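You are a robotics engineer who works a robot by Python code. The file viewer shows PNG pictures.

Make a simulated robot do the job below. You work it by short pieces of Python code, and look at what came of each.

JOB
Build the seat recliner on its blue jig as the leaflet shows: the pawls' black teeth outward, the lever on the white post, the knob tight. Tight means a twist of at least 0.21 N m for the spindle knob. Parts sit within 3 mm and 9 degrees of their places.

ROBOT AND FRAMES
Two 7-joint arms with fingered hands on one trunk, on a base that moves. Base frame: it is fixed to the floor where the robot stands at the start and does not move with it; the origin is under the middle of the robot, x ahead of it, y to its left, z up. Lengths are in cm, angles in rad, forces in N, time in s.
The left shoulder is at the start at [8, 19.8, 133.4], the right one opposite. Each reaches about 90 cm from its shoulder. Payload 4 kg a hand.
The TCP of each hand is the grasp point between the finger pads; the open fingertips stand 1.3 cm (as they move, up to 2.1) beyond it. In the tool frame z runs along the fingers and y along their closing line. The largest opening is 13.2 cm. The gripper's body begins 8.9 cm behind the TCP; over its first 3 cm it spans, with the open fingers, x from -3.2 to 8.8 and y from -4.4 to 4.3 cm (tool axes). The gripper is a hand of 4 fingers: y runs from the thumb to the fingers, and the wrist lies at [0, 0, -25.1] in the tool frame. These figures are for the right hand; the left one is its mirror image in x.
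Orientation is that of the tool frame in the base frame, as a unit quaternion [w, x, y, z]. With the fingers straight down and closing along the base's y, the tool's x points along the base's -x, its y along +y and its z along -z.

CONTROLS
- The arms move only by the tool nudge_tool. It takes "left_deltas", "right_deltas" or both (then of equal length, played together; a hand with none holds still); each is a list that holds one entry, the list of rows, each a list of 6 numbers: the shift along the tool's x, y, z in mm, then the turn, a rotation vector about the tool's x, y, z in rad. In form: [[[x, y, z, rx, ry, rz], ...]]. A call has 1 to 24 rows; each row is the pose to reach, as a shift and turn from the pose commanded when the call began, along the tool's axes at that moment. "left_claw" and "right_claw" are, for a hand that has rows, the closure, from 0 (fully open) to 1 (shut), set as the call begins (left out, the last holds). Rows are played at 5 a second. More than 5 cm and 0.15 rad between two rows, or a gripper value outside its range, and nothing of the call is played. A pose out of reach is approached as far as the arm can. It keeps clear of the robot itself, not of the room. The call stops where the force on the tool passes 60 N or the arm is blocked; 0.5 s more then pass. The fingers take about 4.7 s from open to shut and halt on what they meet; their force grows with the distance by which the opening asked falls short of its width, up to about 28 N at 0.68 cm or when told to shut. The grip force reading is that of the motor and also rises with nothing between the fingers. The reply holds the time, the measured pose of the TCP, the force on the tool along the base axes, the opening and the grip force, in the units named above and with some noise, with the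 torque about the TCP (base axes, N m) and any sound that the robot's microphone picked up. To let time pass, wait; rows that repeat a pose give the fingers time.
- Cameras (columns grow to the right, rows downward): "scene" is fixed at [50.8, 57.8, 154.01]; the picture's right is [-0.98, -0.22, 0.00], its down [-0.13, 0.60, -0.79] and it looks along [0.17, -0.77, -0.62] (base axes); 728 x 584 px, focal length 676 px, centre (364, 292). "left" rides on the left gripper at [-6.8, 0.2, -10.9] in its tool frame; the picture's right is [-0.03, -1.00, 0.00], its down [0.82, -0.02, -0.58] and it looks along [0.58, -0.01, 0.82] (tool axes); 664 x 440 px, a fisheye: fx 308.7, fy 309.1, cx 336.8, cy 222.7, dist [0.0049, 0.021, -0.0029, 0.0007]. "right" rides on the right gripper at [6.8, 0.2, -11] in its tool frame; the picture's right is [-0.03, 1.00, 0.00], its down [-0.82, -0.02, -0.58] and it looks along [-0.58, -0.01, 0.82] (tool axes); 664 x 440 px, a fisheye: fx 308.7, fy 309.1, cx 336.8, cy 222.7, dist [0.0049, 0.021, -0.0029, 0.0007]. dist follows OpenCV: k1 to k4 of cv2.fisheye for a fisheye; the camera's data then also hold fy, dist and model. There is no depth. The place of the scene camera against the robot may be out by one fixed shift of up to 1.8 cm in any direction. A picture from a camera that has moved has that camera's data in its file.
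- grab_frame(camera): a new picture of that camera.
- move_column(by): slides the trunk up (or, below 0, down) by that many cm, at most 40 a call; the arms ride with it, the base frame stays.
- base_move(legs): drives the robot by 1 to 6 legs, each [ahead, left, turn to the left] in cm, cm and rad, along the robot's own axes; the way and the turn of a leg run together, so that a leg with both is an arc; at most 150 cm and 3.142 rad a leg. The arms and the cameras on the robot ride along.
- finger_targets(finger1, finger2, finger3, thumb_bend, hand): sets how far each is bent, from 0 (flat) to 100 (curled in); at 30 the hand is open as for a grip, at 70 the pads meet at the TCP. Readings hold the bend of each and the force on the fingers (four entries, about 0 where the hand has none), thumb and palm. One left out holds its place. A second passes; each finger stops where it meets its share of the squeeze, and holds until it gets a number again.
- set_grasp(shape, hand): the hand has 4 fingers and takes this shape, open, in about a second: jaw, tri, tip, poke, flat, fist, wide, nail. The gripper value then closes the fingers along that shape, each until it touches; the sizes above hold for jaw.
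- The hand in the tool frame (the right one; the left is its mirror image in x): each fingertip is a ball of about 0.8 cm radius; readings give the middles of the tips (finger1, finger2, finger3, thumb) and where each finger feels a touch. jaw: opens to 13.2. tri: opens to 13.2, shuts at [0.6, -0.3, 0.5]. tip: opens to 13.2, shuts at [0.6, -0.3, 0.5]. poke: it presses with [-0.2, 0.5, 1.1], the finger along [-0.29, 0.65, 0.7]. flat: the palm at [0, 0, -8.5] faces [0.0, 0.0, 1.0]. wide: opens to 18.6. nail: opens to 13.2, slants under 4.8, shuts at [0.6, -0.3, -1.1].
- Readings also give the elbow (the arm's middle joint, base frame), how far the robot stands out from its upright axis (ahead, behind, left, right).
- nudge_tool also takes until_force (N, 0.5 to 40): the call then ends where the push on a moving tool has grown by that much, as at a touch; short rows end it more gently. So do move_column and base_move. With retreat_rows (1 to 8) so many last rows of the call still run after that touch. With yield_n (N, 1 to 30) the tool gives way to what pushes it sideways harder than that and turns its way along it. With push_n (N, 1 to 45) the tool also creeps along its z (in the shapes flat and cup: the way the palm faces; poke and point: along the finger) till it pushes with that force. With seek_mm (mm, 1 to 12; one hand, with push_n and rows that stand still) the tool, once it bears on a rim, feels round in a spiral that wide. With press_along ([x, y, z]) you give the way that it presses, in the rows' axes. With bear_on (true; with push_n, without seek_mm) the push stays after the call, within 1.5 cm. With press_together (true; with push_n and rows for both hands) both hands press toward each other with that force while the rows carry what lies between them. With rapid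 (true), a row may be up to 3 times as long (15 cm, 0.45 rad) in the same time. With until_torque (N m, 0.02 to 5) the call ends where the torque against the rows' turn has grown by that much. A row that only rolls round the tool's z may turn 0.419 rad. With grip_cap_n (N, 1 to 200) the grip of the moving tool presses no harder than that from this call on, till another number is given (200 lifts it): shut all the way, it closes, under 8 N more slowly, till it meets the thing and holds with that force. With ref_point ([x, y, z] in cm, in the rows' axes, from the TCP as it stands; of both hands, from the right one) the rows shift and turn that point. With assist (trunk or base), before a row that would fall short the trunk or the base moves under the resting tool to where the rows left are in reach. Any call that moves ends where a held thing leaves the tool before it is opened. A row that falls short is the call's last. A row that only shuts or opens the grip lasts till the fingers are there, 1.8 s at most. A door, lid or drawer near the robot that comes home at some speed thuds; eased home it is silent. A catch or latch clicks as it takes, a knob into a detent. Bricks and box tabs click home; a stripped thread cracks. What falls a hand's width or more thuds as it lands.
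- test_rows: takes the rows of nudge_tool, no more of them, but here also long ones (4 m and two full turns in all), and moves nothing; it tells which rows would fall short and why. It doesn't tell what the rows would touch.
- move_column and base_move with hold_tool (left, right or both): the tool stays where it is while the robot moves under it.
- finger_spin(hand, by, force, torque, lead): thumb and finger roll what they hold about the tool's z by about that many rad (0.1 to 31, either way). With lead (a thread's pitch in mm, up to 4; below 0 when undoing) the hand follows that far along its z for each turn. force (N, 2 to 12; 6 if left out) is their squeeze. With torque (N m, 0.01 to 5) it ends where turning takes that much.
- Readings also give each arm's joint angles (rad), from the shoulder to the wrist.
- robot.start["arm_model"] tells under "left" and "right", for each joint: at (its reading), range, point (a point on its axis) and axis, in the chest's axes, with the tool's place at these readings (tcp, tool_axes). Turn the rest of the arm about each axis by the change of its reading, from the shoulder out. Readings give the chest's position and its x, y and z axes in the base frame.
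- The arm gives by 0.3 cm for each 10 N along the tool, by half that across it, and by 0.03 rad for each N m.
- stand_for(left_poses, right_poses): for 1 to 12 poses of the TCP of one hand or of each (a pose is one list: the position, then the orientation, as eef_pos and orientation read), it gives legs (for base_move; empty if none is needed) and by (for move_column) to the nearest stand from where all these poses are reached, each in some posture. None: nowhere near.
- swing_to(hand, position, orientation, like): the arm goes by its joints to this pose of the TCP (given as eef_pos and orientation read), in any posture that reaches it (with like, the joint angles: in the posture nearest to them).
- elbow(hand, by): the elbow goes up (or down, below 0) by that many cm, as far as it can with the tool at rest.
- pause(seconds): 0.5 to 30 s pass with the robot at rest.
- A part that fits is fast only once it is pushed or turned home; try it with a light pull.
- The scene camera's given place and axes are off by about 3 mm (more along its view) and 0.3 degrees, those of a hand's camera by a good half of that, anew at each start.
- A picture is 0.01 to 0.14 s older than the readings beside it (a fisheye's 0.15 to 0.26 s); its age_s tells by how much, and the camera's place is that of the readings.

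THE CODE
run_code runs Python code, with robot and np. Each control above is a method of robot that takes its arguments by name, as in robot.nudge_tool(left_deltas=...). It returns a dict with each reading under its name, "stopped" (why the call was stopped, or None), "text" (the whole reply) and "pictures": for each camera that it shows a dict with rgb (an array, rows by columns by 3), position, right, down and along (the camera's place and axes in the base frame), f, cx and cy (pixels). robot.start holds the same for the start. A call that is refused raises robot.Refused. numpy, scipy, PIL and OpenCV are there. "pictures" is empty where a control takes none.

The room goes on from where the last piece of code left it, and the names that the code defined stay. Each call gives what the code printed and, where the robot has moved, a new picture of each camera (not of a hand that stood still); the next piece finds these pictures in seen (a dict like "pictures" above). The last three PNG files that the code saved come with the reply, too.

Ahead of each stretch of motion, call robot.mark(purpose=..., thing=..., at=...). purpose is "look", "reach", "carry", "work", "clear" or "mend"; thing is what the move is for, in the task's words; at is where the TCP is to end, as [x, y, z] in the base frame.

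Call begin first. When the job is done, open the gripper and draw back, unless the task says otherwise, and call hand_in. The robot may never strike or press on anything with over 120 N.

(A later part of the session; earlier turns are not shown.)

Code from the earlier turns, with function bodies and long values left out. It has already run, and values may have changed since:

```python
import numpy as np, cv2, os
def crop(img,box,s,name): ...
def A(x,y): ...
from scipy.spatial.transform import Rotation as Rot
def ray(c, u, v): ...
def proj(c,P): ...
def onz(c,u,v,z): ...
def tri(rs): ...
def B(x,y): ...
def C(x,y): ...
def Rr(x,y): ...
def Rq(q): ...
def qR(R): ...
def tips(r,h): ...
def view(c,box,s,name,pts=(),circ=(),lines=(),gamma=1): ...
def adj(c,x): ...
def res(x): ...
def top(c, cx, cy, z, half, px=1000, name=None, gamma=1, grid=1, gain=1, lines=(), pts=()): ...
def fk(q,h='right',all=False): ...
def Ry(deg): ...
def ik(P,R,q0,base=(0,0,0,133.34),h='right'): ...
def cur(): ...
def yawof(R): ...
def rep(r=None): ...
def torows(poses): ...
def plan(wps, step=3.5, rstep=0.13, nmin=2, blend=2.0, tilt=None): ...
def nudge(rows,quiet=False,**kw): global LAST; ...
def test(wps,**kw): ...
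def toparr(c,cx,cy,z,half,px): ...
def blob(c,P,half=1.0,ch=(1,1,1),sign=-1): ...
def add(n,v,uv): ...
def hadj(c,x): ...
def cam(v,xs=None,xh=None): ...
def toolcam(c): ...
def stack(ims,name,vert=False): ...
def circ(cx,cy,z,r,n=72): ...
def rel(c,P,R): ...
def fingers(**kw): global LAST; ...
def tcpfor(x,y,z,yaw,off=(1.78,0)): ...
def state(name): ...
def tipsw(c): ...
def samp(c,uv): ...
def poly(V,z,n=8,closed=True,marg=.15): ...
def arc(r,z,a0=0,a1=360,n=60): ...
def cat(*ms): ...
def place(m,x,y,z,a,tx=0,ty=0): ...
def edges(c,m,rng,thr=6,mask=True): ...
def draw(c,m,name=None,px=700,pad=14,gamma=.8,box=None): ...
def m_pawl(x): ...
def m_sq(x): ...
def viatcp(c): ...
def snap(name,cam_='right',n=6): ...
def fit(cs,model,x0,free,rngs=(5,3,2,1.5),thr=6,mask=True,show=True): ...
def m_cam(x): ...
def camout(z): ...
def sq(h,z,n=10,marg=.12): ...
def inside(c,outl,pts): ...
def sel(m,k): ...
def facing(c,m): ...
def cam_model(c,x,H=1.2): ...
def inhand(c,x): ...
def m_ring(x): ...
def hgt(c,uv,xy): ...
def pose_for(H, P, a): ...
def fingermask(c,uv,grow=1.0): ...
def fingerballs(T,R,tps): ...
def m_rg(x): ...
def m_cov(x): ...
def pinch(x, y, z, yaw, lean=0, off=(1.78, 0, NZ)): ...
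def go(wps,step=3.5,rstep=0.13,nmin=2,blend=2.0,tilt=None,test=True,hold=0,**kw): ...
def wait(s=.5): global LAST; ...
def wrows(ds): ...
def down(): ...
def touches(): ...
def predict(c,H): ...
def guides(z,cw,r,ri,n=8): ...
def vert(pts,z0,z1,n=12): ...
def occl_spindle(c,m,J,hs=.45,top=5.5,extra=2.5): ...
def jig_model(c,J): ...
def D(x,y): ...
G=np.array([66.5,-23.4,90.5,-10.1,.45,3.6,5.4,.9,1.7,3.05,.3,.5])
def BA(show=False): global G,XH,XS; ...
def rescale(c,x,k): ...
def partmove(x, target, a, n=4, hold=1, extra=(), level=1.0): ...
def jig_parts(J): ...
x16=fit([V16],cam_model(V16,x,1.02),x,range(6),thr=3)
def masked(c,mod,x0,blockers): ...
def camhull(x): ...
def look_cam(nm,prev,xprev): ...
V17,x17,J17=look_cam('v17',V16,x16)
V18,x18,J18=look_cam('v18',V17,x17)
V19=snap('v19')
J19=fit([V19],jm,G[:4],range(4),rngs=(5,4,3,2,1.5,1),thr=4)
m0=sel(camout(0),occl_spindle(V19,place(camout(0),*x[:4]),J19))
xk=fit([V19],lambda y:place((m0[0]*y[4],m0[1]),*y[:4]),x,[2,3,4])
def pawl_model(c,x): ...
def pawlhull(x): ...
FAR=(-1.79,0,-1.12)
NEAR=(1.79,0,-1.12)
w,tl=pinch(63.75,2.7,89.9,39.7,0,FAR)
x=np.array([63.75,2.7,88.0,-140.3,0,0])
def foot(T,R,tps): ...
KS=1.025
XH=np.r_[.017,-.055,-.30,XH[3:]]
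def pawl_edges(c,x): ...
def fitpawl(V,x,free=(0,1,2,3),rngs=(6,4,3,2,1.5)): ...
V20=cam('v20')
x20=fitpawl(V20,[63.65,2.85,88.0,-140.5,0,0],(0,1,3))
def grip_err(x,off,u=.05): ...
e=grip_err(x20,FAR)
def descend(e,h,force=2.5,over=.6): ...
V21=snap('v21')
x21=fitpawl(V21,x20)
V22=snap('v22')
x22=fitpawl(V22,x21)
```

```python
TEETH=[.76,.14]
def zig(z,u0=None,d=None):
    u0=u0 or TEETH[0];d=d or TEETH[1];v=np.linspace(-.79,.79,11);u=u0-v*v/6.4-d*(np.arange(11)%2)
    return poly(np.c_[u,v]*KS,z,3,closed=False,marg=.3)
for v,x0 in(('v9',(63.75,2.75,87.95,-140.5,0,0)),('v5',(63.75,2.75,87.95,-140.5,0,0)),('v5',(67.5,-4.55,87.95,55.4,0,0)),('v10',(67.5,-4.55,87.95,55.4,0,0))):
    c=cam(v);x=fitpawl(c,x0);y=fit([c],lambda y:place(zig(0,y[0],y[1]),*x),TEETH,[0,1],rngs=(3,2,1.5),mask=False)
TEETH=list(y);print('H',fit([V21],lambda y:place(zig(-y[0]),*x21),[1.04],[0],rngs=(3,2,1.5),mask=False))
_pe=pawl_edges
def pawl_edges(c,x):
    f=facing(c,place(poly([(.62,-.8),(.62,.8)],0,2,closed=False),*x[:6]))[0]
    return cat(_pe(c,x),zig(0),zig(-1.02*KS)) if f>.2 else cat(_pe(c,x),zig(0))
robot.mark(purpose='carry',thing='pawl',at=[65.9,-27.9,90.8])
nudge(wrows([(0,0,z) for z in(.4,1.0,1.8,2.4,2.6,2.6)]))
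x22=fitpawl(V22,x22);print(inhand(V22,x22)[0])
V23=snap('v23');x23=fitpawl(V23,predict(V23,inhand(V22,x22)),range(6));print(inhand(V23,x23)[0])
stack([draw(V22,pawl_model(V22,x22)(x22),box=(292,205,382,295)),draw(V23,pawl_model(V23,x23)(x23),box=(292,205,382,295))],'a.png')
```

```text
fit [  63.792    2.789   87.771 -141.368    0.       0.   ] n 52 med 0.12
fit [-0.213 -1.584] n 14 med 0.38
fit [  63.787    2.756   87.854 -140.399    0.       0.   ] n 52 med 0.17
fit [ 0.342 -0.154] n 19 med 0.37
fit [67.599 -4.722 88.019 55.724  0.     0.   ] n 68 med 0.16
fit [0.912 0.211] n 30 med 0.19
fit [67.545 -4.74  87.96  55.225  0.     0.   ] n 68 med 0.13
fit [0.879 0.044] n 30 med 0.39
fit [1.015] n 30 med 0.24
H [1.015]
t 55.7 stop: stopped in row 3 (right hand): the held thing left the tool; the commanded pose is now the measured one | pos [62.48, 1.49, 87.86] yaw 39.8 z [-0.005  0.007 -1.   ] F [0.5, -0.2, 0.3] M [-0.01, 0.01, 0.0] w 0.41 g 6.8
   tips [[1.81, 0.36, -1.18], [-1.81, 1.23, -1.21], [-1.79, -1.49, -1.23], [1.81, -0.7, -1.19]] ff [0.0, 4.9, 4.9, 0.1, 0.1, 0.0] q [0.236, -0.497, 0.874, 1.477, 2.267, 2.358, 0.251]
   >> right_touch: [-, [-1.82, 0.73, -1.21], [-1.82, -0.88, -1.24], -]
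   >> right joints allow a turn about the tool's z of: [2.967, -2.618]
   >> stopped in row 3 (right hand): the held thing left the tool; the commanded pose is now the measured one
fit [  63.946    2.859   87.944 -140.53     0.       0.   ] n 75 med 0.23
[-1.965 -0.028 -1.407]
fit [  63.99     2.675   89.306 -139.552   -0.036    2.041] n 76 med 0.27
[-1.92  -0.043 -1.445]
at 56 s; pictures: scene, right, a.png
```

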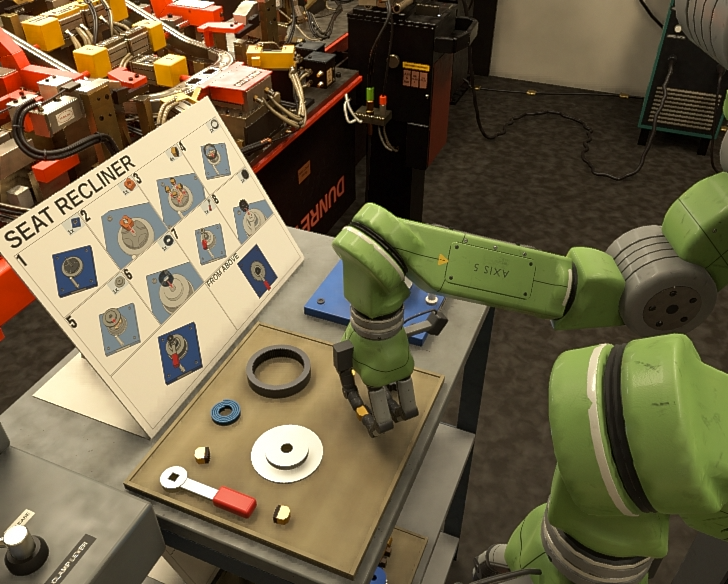

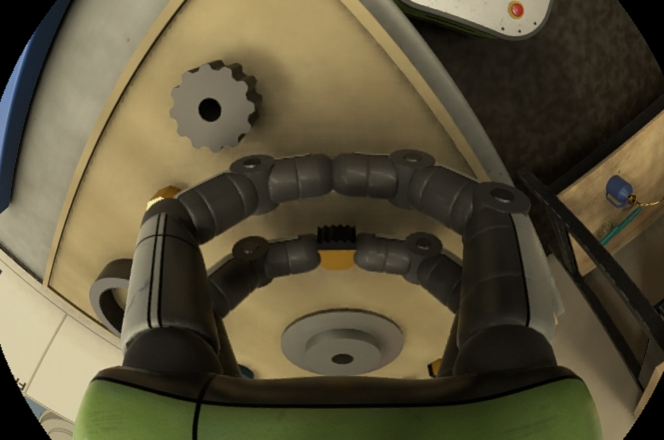

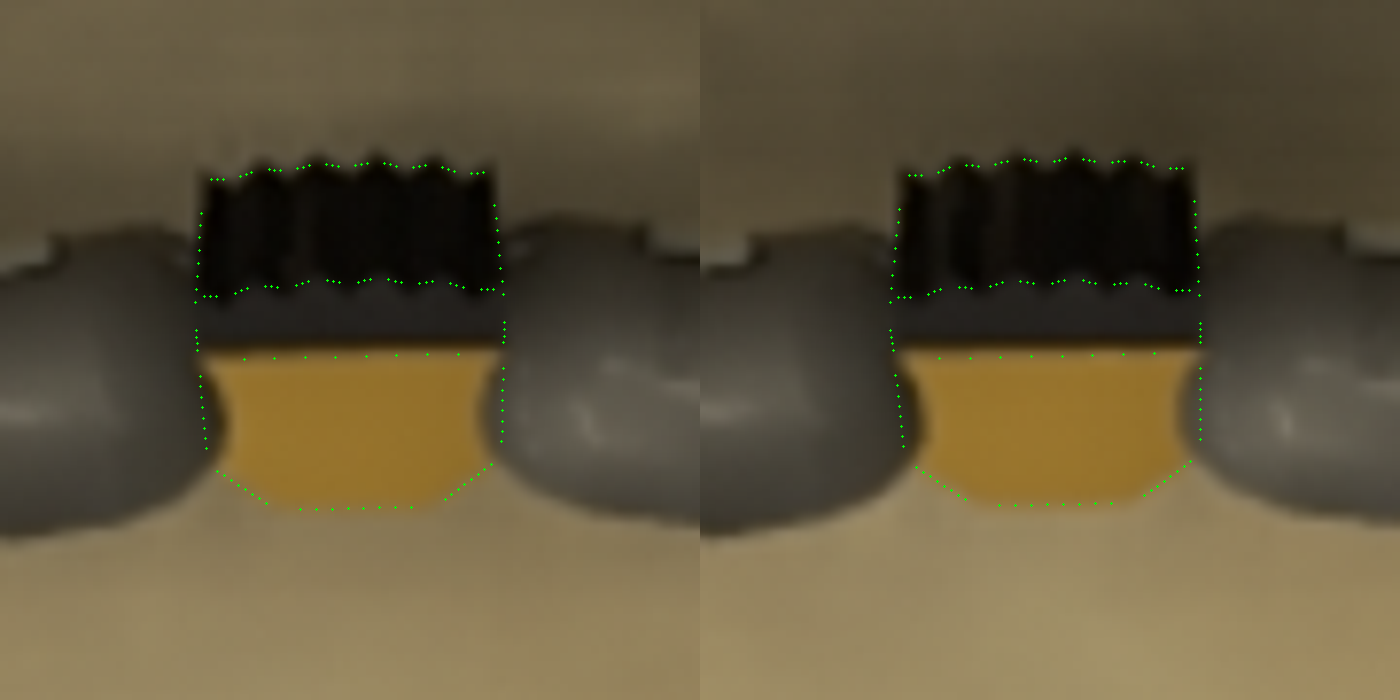

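```python
TEETH=[.88,.17]
x23=fitpawl(V23,x23,range(6));H=inhand(V23,x23);print(H[0])
for v,x in(('v16',x16),('v17',x17),('v18',x18)):
    c=cam(v);fit([c],masked(c,jig_model(c,G),G,[camhull(x)]),G[:4]+[.1,.05,-.1,0],range(4),rngs=(5,4,3,2,1.5,1),thr=4)
JG=np.array([66.72,-23.66,90.62,-10.15])
def slot(J,k,r,h):
    a=J[3]+90*k;return np.array([J[0]+r*np.cos(np.radians(a)),J[1]+r*np.sin(np.radians(a)),J[2]+1.045+h]),a
P,a=slot(JG,-1,2.75,1.9);w,tl=pose_for(H,P,a);print(w,tl)
go([[65,1,93,42],[68.5,-10,97.3,55],[w[0]+.2,w[1]-.5,97.6,w[3]],w],tilt=tl,blend=3,step=2.0,hold=2)
def look_pawl(nm,H,J0=None,others=(),free=range(6)):
    V=snap(nm);x=fitpawl(V,predict(V,H),free);print('inhand',inhand(V,x)[0])
    J=look_jig(V,[pawlhull(x)],J0,others,show=pawl_model(V,x)(x))
    print('pawl in jig',injig(J,x));return V,x,J
def cam_top(J):
    m=camout(1.03);return (m[0]*[KS,KS,1],m[1])
def look_jig(V,blk=(),J0=None,others=(),show=None):
    J=np.array(JG if J0 is None else J0,float)
    for rn,fr in(((9,7,5),[0,1]),((4,3,2,1.5,1),range(4))):
        ob=list(blk)+[pawlhull(np.r_[slot(J,k,2.43,0)[0],J[3]+90*k,0,0]) for k in others]
        jm=masked(V,jig_model(V,J),J,ob+[camhull(np.r_[J[:2],J[2]+1.03,J[3],0,0])])
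        ct=cam_top(J);ct=sel(ct,occl_spindle(V,place(ct,*J),J));cm=masked(V,lambda y:place(ct,*y[:4]),J,ob)
        mod=lambda y:cat(jm(y),cm(y))
        J=fit([V],mod,J,fr,rngs=rn,thr=4,show=len(rn)>3)
    m=mod(J);m=sel(m,fingermask(V,proj(V,m[0])))
    draw(V,m if show is None else cat(m,show),'a.png',px=1000,pad=10);return J
def injig(J,x):
    k=int(np.round((x[3]-J[3])/90));Ri=Rot.from_euler('z',-(J[3]+90*k),degrees=True)
    b=place((np.array([[0,0,-1.045]]),np.zeros((1,3))),*x[:6])[0][0]
    return dict(top=Ri.apply(x[:3]-J[:3]).round(3),bottom=Ri.apply(b-J[:3]).round(3),ang=round(x[3]-J[3]-90*k,1),tilt=Ri.apply([x[4],x[5],0]).round(1))
V24,x24,J24=look_pawl('v24',H)
```

```text
fit [  63.844    2.561   89.472 -140.319    0.152    0.932] n 76 med 0.15
[-1.735 -0.037 -1.61 ]
fit [ 66.715 -23.613  90.647 -10.14 ] n 240 med 0.27
fit [ 66.806 -23.885  90.655  -9.968] n 183 med 0.34
fit [ 66.812 -23.662  90.643 -10.267] n 136 med 0.42
[65.90650833090335, -28.051122195279994, 91.93429110039226, 79.9425343901446] [ 0.011 -0.006 -0.   ]
t 60.9 stop: None | pos [66.0, -28.03, 92.0] yaw 80.2 z [ 0.008  0.009 -1.   ] F [-0.7, -0.2, -0.4] M [0.03, 0.02, 0.01] w 0.58 g 3.1
   tips [[1.8, 0.42, -1.1], [-1.79, 1.36, -1.13], [-1.74, -1.4, -1.12], [1.76, -0.9, -1.18]] ff [0.0, 2.1, 2.1, 0.0, 0.0, 0.0] q [1.056, -0.332, 1.218, 0.929, 2.325, 2.285, -1.22]
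   >> left_mean force: [0.27, -0.5, -0.4]
   >> right_mean force: [-0.37, 0.08, -0.42]
   >> right_touch: [-, [-1.77, 0.78, -1.19], [-1.83, -0.87, -1.1], -]
   >> right joints allow a turn about the tool's z of: [4.538, -1.92]
fit [ 66.285 -26.413  93.657 -99.992   0.465  -0.041] n 72 med 0.16
inhand [-1.659 -0.015 -1.639]
fit [ 66.792 -23.724  90.729 -10.471] n 91 med 0.19
pawl in jig {'top': array([ 2.736, -0.01 ,  2.927]), 'bottom': array([ 2.728, -0.011,  1.883]), 'ang': np.float64(0.5), 'tilt': array([-0. ,  0.5,  0. ])}
at 61 s; pictures: scene, right, a.png
```

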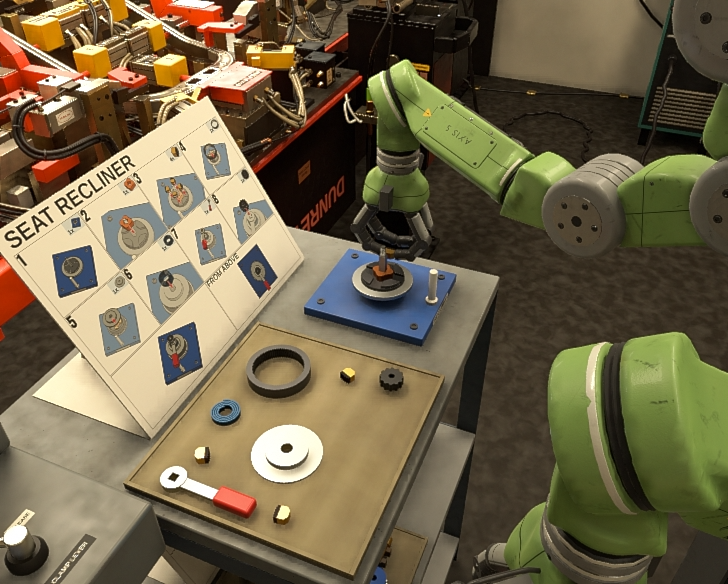

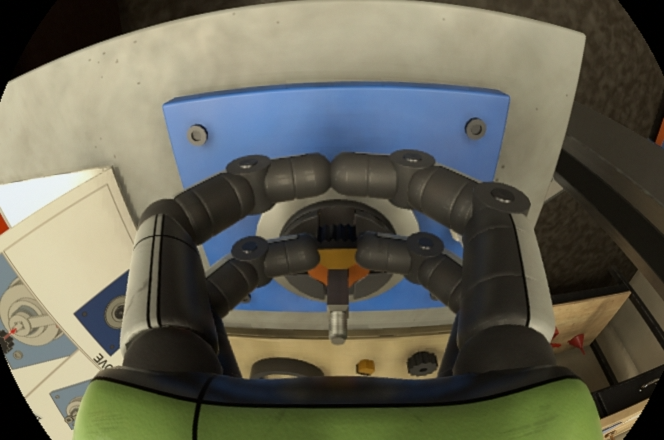

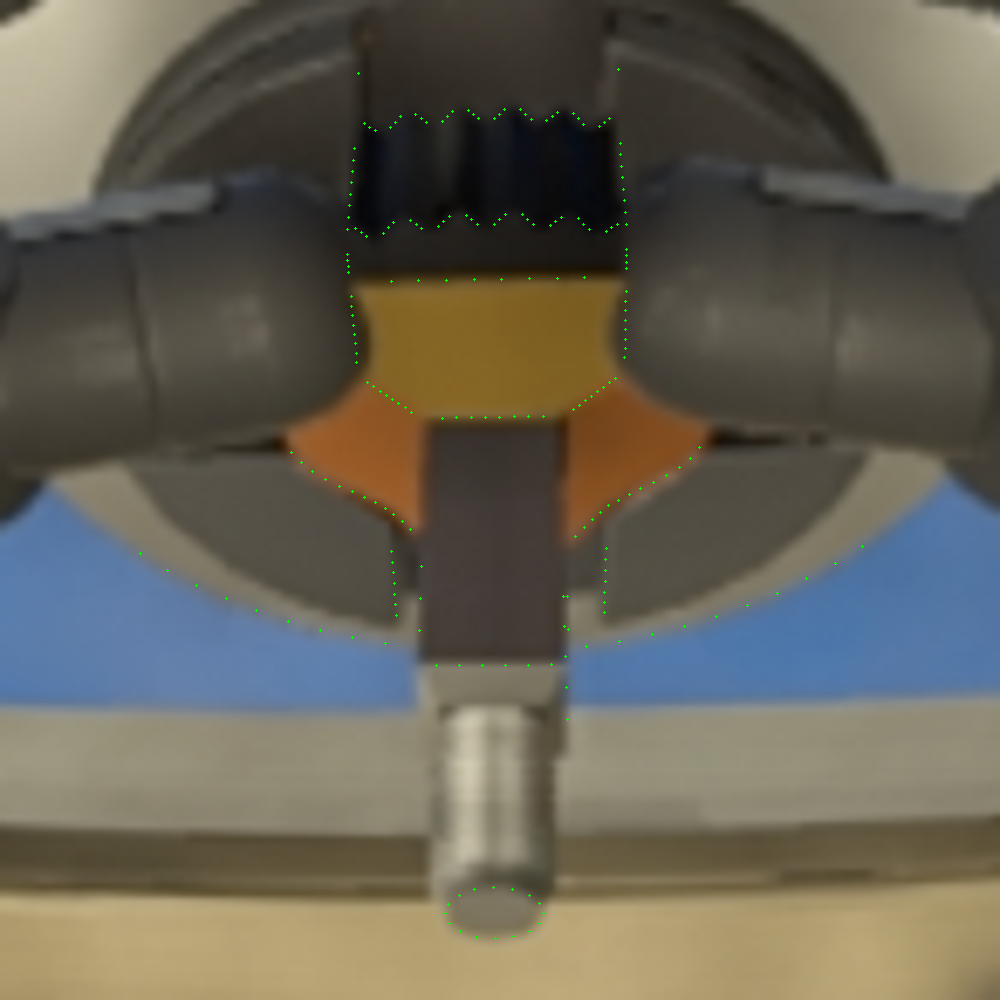

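```python
descend((0,0),1.35)
V25,x25,J25=look_pawl('v25',inhand(V24,x24),J24);print(touches())
view(V25,(270,190,410,310),8,'b.png',gamma=.55)
```

```text
t 63.1 stop: stopped in row 8 (right hand): the force on the tool changed by as much as was asked; the commanded pose now lies on the row's line, as far along as the tool got | pos [66.06, -28.13, 90.55] yaw 80.2 z [ 0.008  0.009 -1.   ] F [-0.6, 0.0, -0.3] M [0.0, -0.03, 0.02] w 0.53 g 2.8
   tips [[1.81, 0.55, -1.05], [-1.83, 1.38, -1.19], [-1.85, -1.46, -1.25], [1.86, -0.82, -1.07]] ff [0.1, 2.7, 2.3, 0.1, 0.0, 0.0] q [1.056, -0.323, 1.175, 0.937, 2.353, 2.239, -1.192]
   >> right_touch: [-, [-1.81, 0.86, -0.99], [-1.84, -0.9, -1.04], -]
   >> right joints allow a turn about the tool's z of: [4.538, -1.92]
   >> stopped in row 8 (right hand): the force on the tool changed by as much as was asked; the commanded pose now lies on the row's line, as far along as the tool got
fit [  66.3    -27.007   92.805 -101.974   -3.346   -1.599] n 75 med 0.31
inhand [-1.171 -0.059 -2.243]
fit [ 66.943 -23.822  90.628  -9.829] n 141 med 0.31
pawl in jig {'top': array([ 3.248, -0.091,  2.177]), 'bottom': array([ 3.303, -0.052,  1.134]), 'ang': np.float64(-2.1), 'tilt': array([ 2.1, -3. ,  0. ])}
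[None, array([ 65.51, -26.21,  91.55]), array([ 67.25, -26.48,  91.61]), None]
at 63 s; pictures: scene, right, a.png, b.png
```

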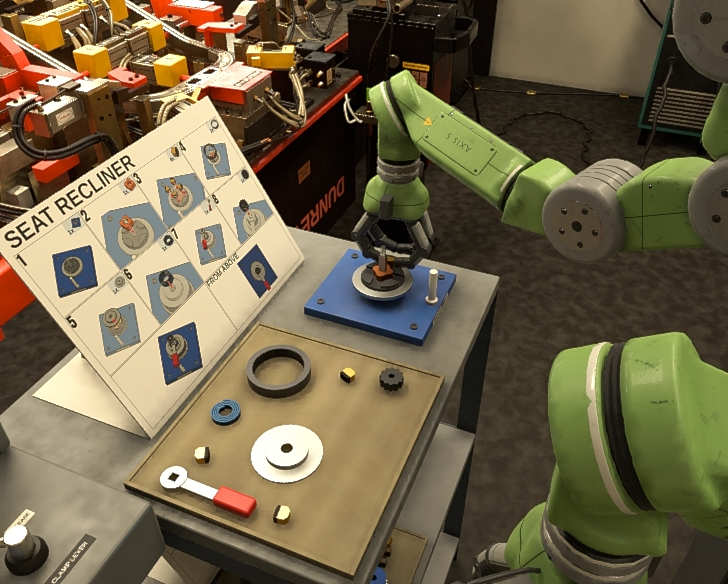

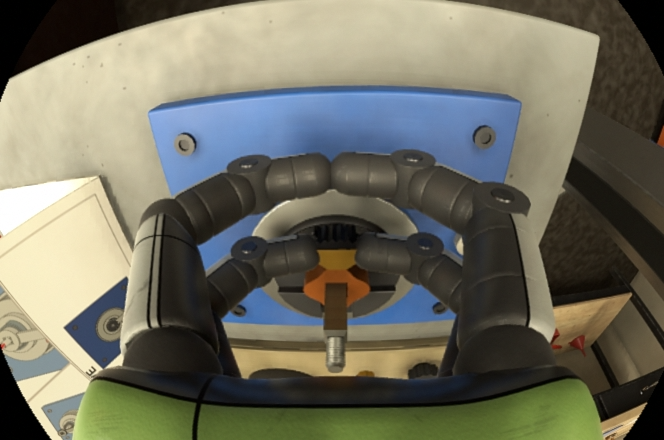

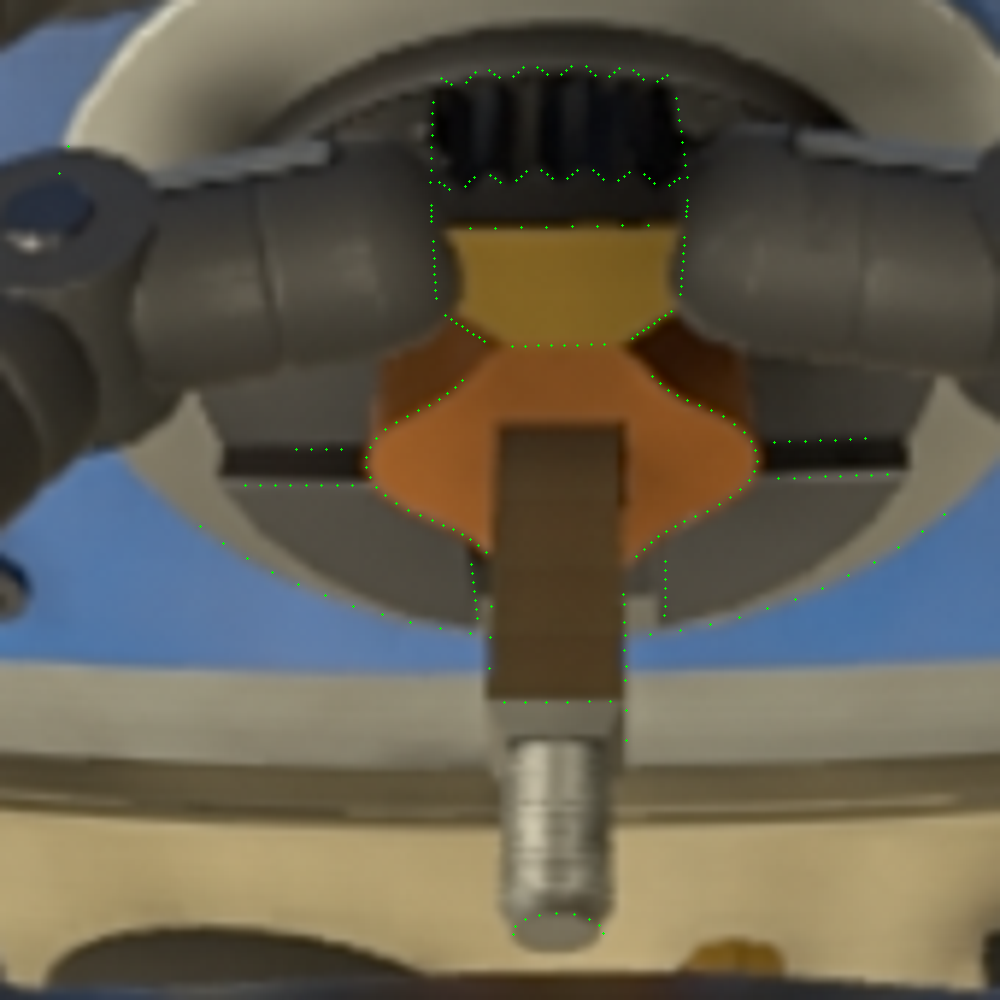

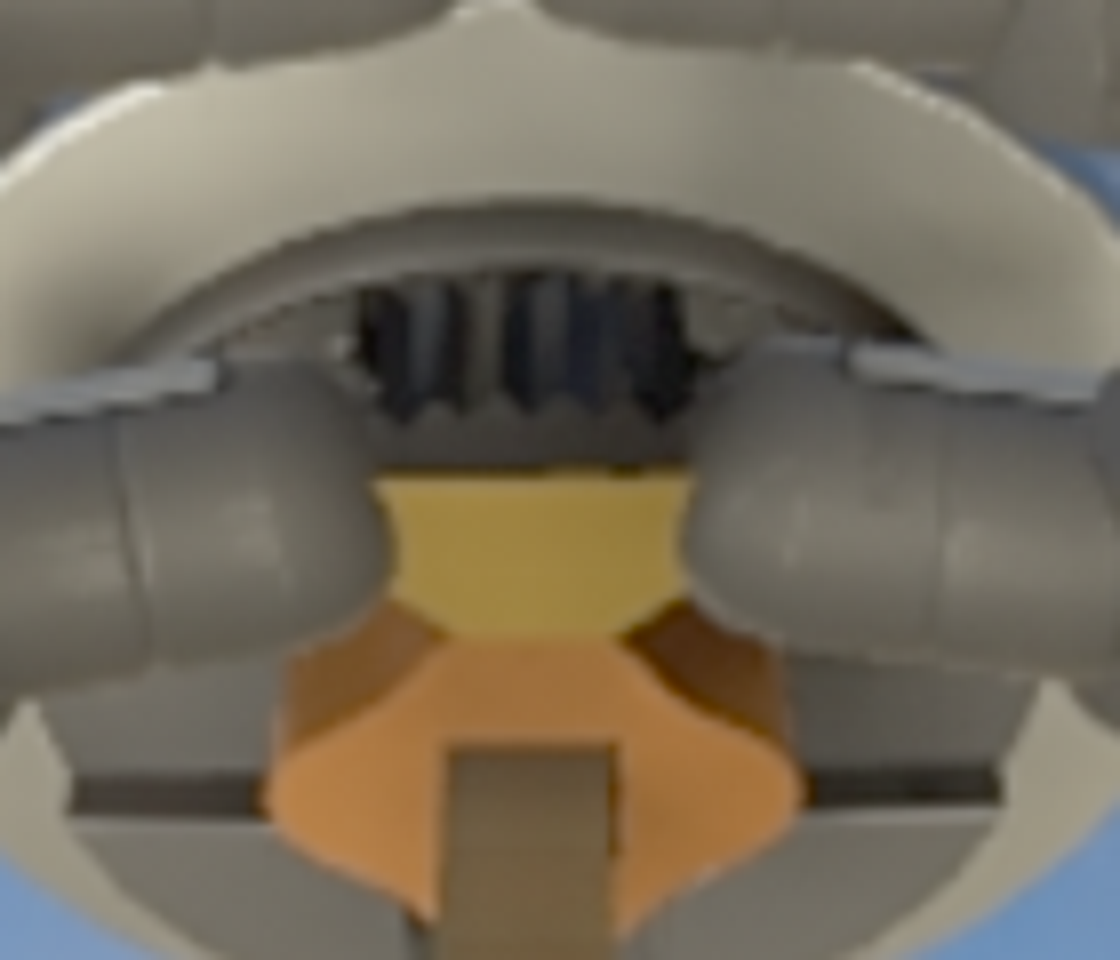

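```python
def at_height(V,x,z):
    x=np.array(x,float);x[:3]=onz(V,*proj(V,x[:3]),z);return x
def pawl_at(V,x,J,h=.40):
    y=at_height(V,x,J[2]+1.045+h);y[4:]=0
    y=fit([V],pawl_model(V,y),y,[0,1,3],rngs=(2,1.5,1),mask=False);print(injig(J,y),inhand(V,y)[0]);return y
x25=pawl_at(V25,predict(V25,inhand(V24,x24)),J25)
draw(V25,cat(pawl_model(V25,x25)(x25),place(guides(G[10],G[7],3.4,G[8],20),*J25)),'a.png',px=1100,box=(295,210,380,290),gamma=.55)
```

```text
fit [  66.416  -26.372   92.073 -102.107    0.       0.   ] n 104 med 0.44
{'top': array([ 2.603, -0.084,  1.445]), 'bottom': array([ 2.603, -0.084,  0.4  ]), 'ang': np.float64(-2.3), 'tilt': array([0., 0., 0.])} [-1.809 -0.061 -1.504]
at 63 s; pictures: a.png
```

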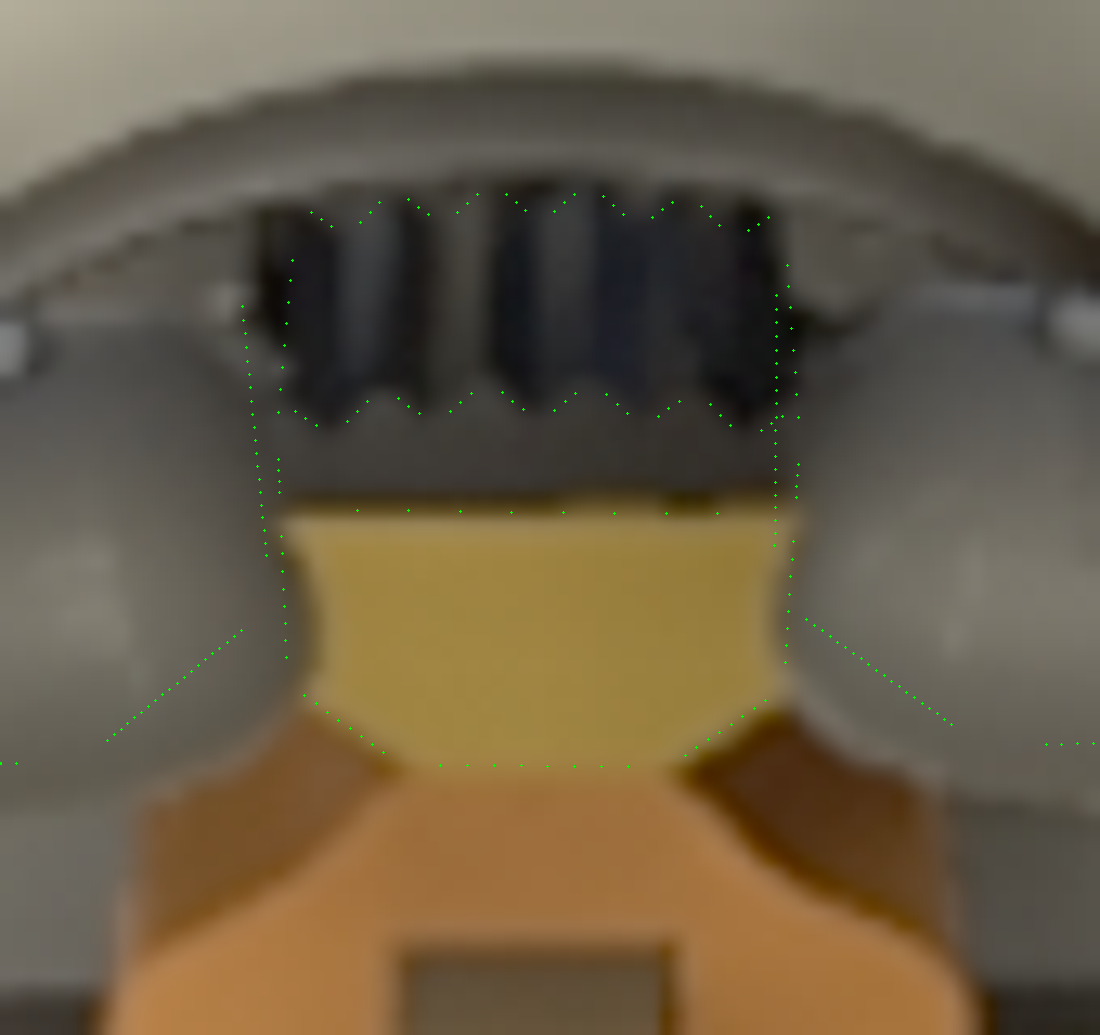

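```python
def adjust(x,J,dr,dt,da,dz=0,n=2,hold=1,**kw):
    k=int(np.round((x[3]-J[3])/90));d=Rot.from_euler('z',J[3]+90*k,degrees=True).apply([dr,dt,dz])
    return nudge(partmove(x,x[:3]+d,x[3]+da,n=n,hold=hold,level=0),**kw)
adjust(x25,J25,-.2,.07,1.4,hold=2)
def look2(nm,Vp,xp,Jp,others=(),h=.4):
    V=snap(nm);x=predict(V,inhand(Vp,xp));J=look_jig(V,[pawlhull(x)],Jp,others);x=pawl_at(V,x,J,h)
    uv=proj(V,x[:3]).astype(int)
    draw(V,cat(pawl_model(V,x)(x),place(guides(G[10],G[7],3.4,G[8],20),*J)),'b.png',px=1000,box=(uv[0]-43,uv[1]-45,uv[0]+43,uv[1]+35),gamma=.55);return V,x,J
V26,x26,J26=look2('v26',V25,x25,J25)
```

```text
t 64.0 stop: None | pos [66.04, -27.91, 90.6] yaw 81.1 z [ 0.004  0.011 -1.   ] F [0.7, -0.1, 1.6] M [0.02, 0.02, 0.03] w 0.57 g 3.2
   tips [[1.82, 0.42, -1.06], [-1.83, 1.38, -1.19], [-1.85, -1.46, -1.25], [1.86, -0.82, -1.07]] ff [0.0, 3.2, 2.8, 0.0, 0.1, 0.1] q [1.052, -0.319, 1.175, 0.932, 2.354, 2.239, -1.206]
   >> left_mean force: [0.11, -0.35, -0.03]
   >> right_mean force: [-0.2, -0.6, 1.88]
   >> right_touch: [-, [-1.78, 0.84, -0.9], [-1.77, -0.97, -1.02], -]
   >> right joints allow a turn about the tool's z of: [4.538, -1.92]
fit [ 66.827 -23.704  90.71   -9.332] n 142 med 0.22
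fit [  66.369  -26.167   92.155 -101.153    0.       0.   ] n 91 med 0.25
{'top': array([ 2.504, -0.052,  1.445]), 'bottom': array([ 2.504, -0.052,  0.4  ]), 'ang': np.float64(-1.8), 'tilt': array([0., 0., 0.])} [-1.791 -0.058 -1.534]
at 64 s; pictures: scene, a.png, b.png
```

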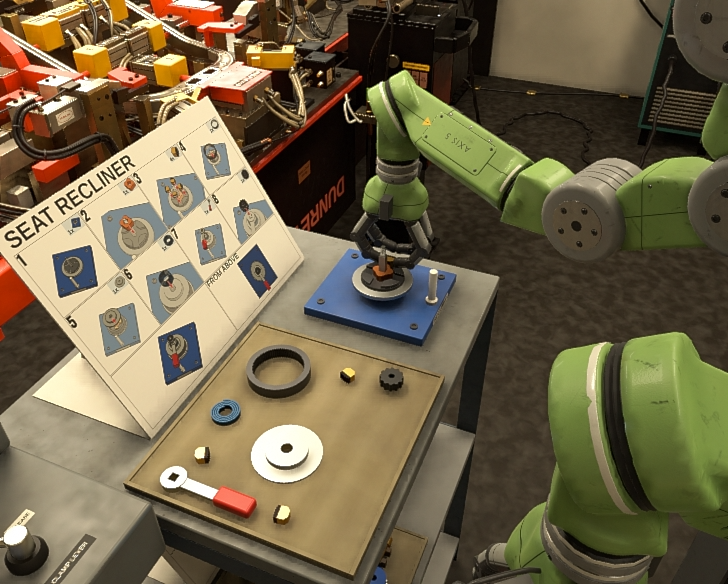

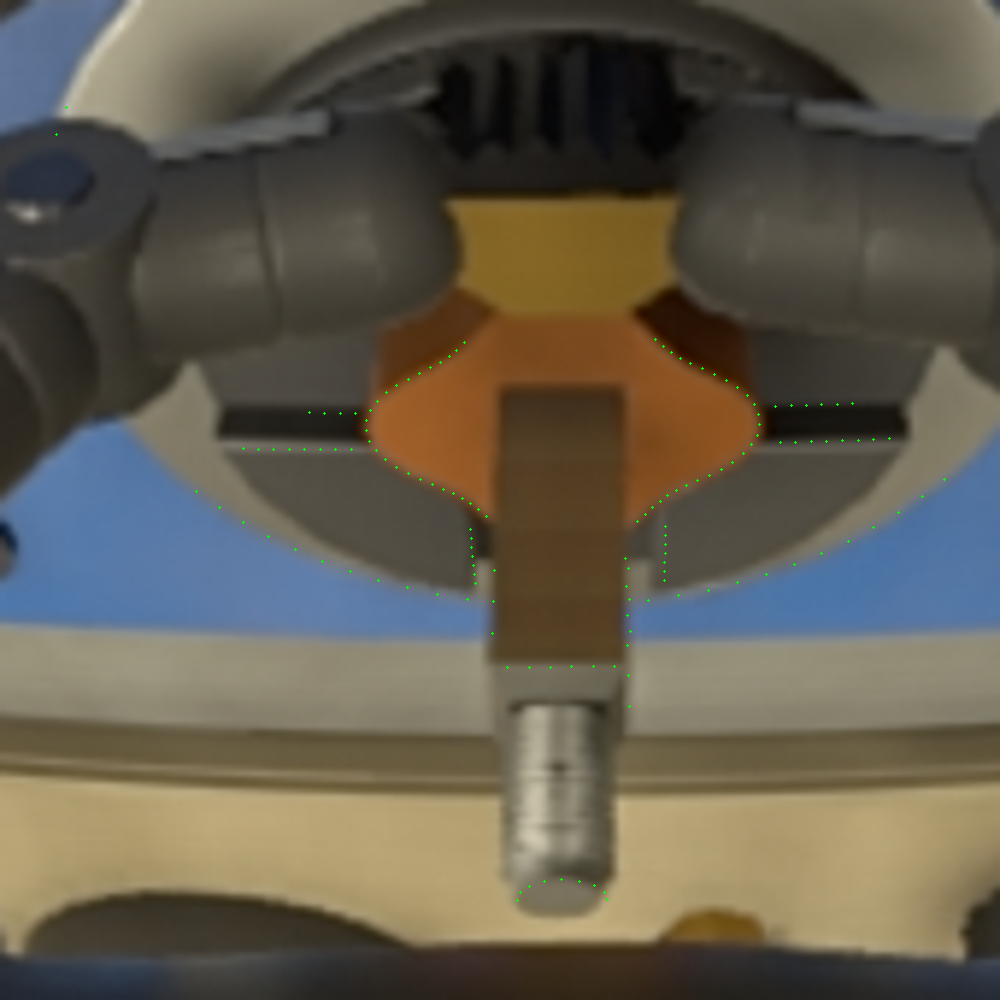

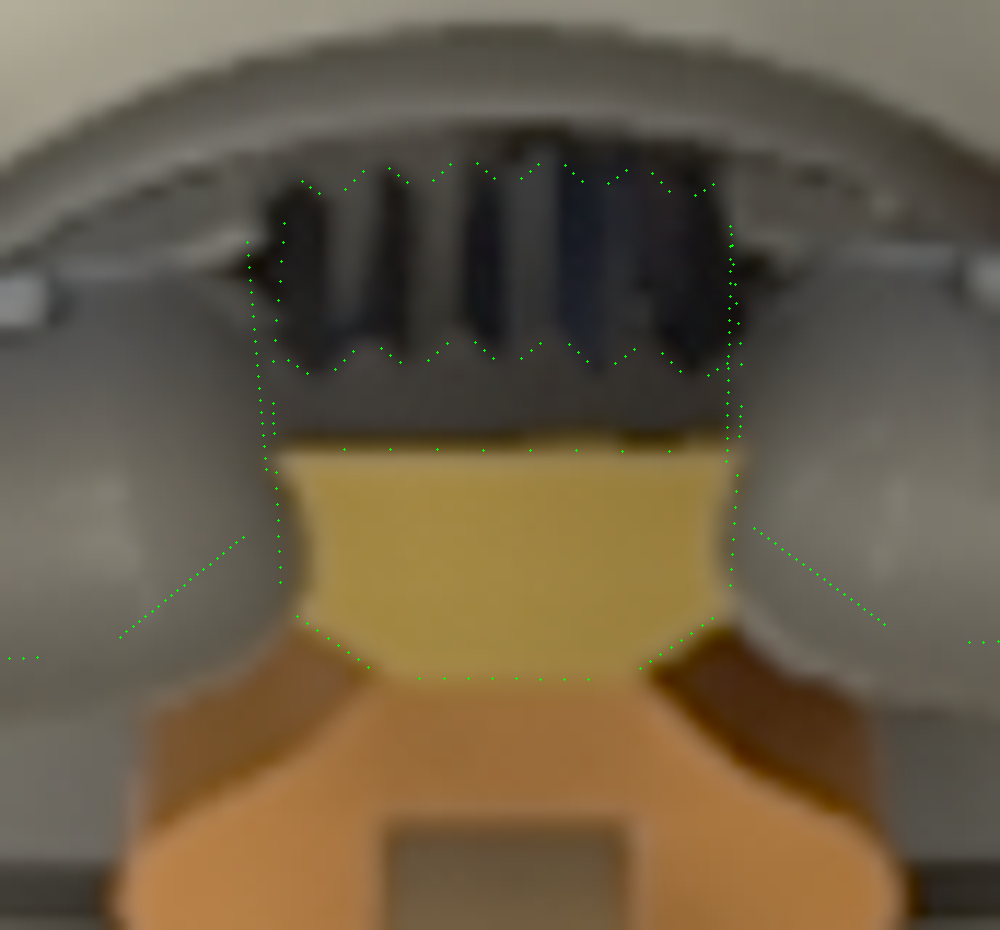

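```python
adjust(x26,J26,-.12,.02,.5,n=1,hold=1)
robot.mark(purpose='clear',thing='pawl',at=[66,-27.9,97.5])
nudge(wrows([(0,0,z) for z in(0,0,0,.2,.8,1.4,1.5)]),right_claw=0.80)
V27,x27,J27=look2('v27',V26,np.r_[x26[:2],x26[2]-1.9,x26[3:]],J26,h=0)
```

```text
t 64.6 stop: None | pos [66.1, -27.74, 90.65] yaw 81.6 z [ 0.004  0.011 -1.   ] F [-0.1, -0.2, 2.1] M [0.03, 0.01, 0.03] w 0.57 g 3.1
   tips [[1.82, 0.42, -1.06], [-1.83, 1.38, -1.19], [-1.85, -1.46, -1.25], [1.86, -0.82, -1.07]] ff [0.0, 3.5, 3.1, 0.0, 0.0, 0.0] q [1.049, -0.321, 1.176, 0.932, 2.353, 2.239, -1.211]
   >> right_touch: [-, [-1.75, 0.98, -0.74], [-1.81, -1.12, -0.91], -]
   >> right joints allow a turn about the tool's z of: [4.538, -1.92]
t 67.0 stop: None | pos [65.99, -27.74, 91.99] yaw 81.6 z [ 0.004  0.011 -1.   ] F [0.1, -0.1, 0.8] M [-0.02, -0.04, -0.01] w 2.64 g 0.1
   tips [[1.81, 2.13, -1.03], [-1.82, 2.06, -1.0], [-1.75, -2.2, -1.16], [1.79, -2.08, -1.04]] ff [0.0, 0.0, 0.0, 0.1, 0.0, 0.1] q [1.051, -0.335, 1.223, 0.929, 2.321, 2.29, -1.244]
   >> right joints allow a turn about the tool's z of: [4.712, -1.92]
fit [ 66.791 -23.681  90.727  -9.774] n 173 med 0.26
fit [ 66.338 -26.098  91.772 -97.853   0.      0.   ] n 128 med 0.23
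{'top': array([ 2.459, -0.036,  1.045]), 'bottom': array([ 2.459, -0.036,  0.   ]), 'ang': np.float64(1.9), 'tilt': array([0., 0., 0.])} [-1.673 -0.103  0.237]
at 67 s; pictures: scene, right, a.png, b.png
```

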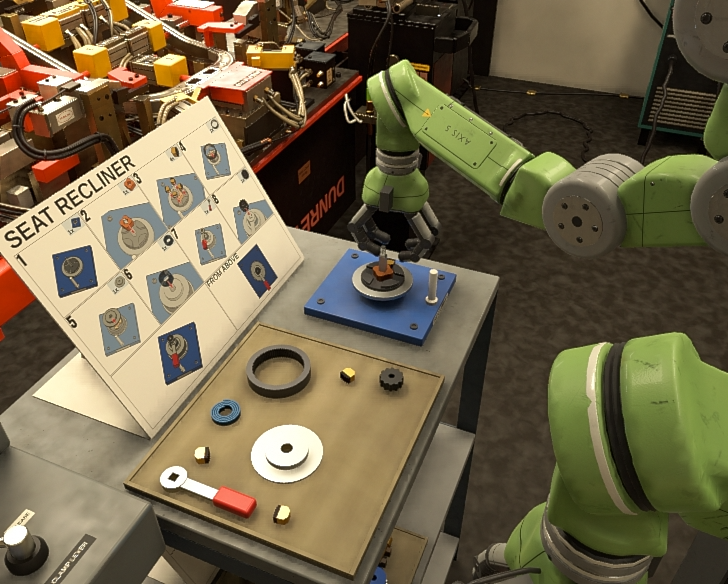

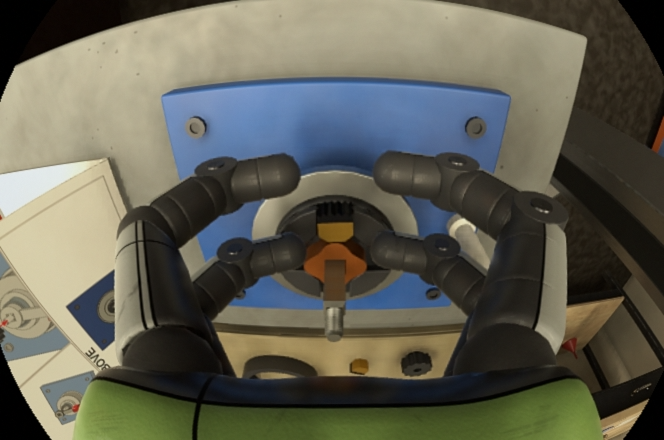

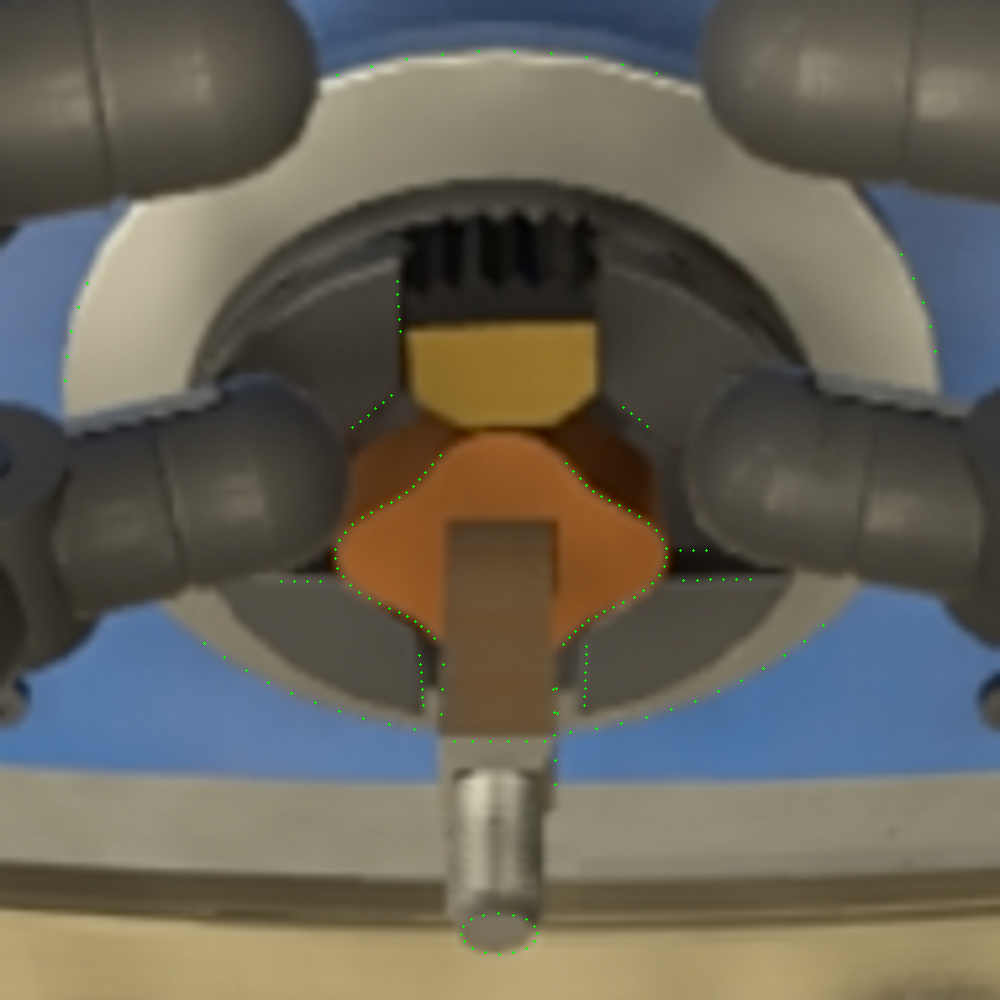

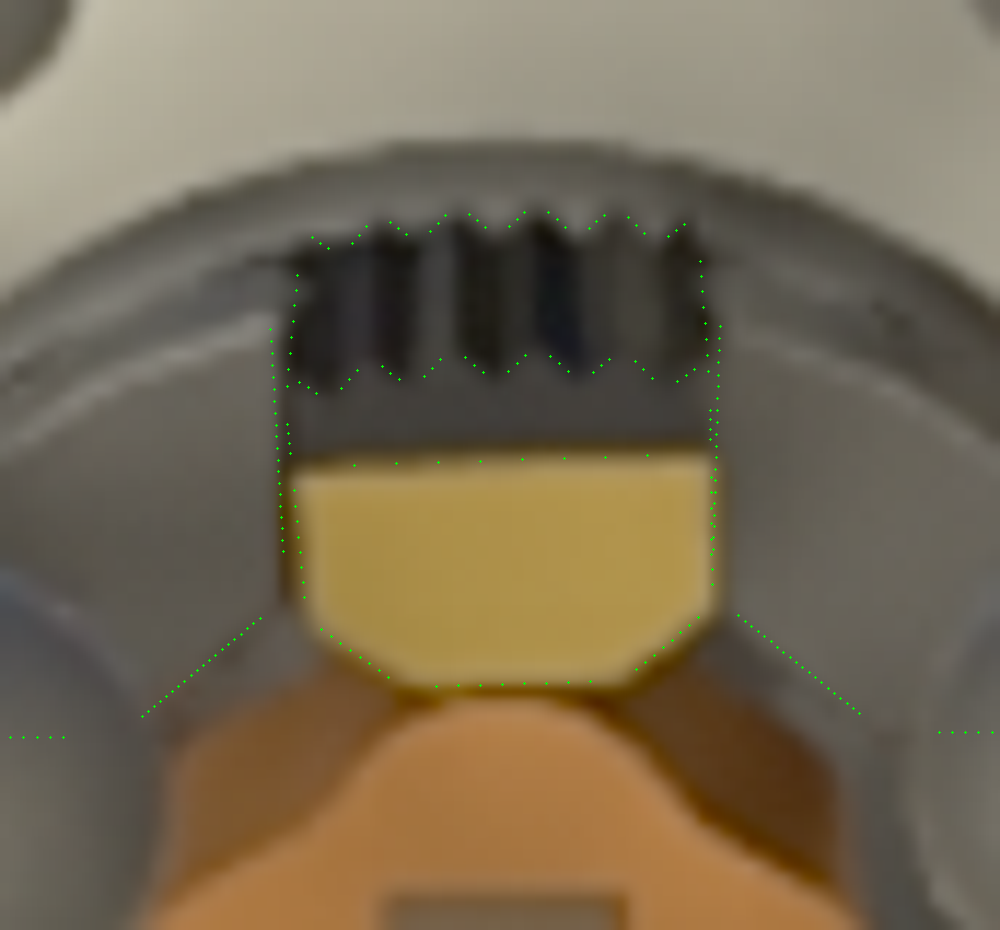

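```python
TZ=86.88
cs=[cam(v) for v in('v4','v5','v6','v10','v11','v12','v13')]
def m_rg2(x): return place(cat(arc(x[3],0,n=90),arc(x[4],0,n=60),arc(x[3],-x[5],130,230,30)),x[0],x[1],TZ+x[5],0)
for c in cs[1::2]:xr=fit([c],m_rg2,(76.85,-3.35,0,4.3,3.48,1.6),[0,1,3,4,5])
w,tl=pinch(67.58,-4.62,89.7,55.4,23,NEAR);print(w)
robot.mark(purpose='reach',thing='pawl',at=w[:2]+[87.4])
P0,_=cur()
go([[P0[0],P0[1],97.8,81],[68.5,-17,97.5,70],w],tilt=tl,blend=1.8,step=2.6,hold=1)
V28=snap('v28');x28=fitpawl(V28,[67.55,-4.65,87.93,55.4,0,0],(0,1,3),rngs=(8,5,3,2,1.5));x28b=fitpawl(V28,x28)
print(grip_err(x28,NEAR),grip_err(x28b,NEAR))
top(V28,70,-4,88.3,7,1000,'a.png',lines=foot(*cur(),V28['tips']));draw(V28,pawl_model(V28,x28)(x28),'b.png',pad=30)
```

```text
fit [76.988 -3.245  0.     4.336  3.515  1.694] n 83 med 0.11
fit [76.87  -3.283  0.     4.307  3.532  1.701] n 40 med 0.07
fit [77.082 -3.039  0.     4.366  3.542  1.706] n 49 med 0.06
[68.76413736733734, -2.9034951676629968, 89.36844328412907, 55.4]
t 70.5 stop: None | pos [68.83, -2.92, 89.47] yaw 55.8 z [ 0.219  0.323 -0.921] F [-0.6, -0.6, 0.4] M [0.01, 0.03, 0.01] w 2.64 g 0.0
   tips [[1.81, 2.13, -1.03], [-1.76, 2.08, -1.11], [-1.75, -2.2, -1.16], [1.79, -2.08, -1.04]] ff [0.1, 0.0, 0.0, 0.0, 0.0, 0.0] q [0.628, -0.499, 0.862, 1.484, 2.82, 2.032, -0.155]
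   >> right joints allow a turn about the tool's z of: [3.142, -2.793]
fit [67.699 -4.545 87.93  55.71   0.     0.   ] n 102 med 0.23
fit [67.659 -4.604 88.009 55.691  0.     0.   ] n 103 med 0.18
[ 0.068  0.141 -1.873] [ 0.028  0.083 -1.794]
at 71 s; pictures: scene, right, a.png, b.png
```

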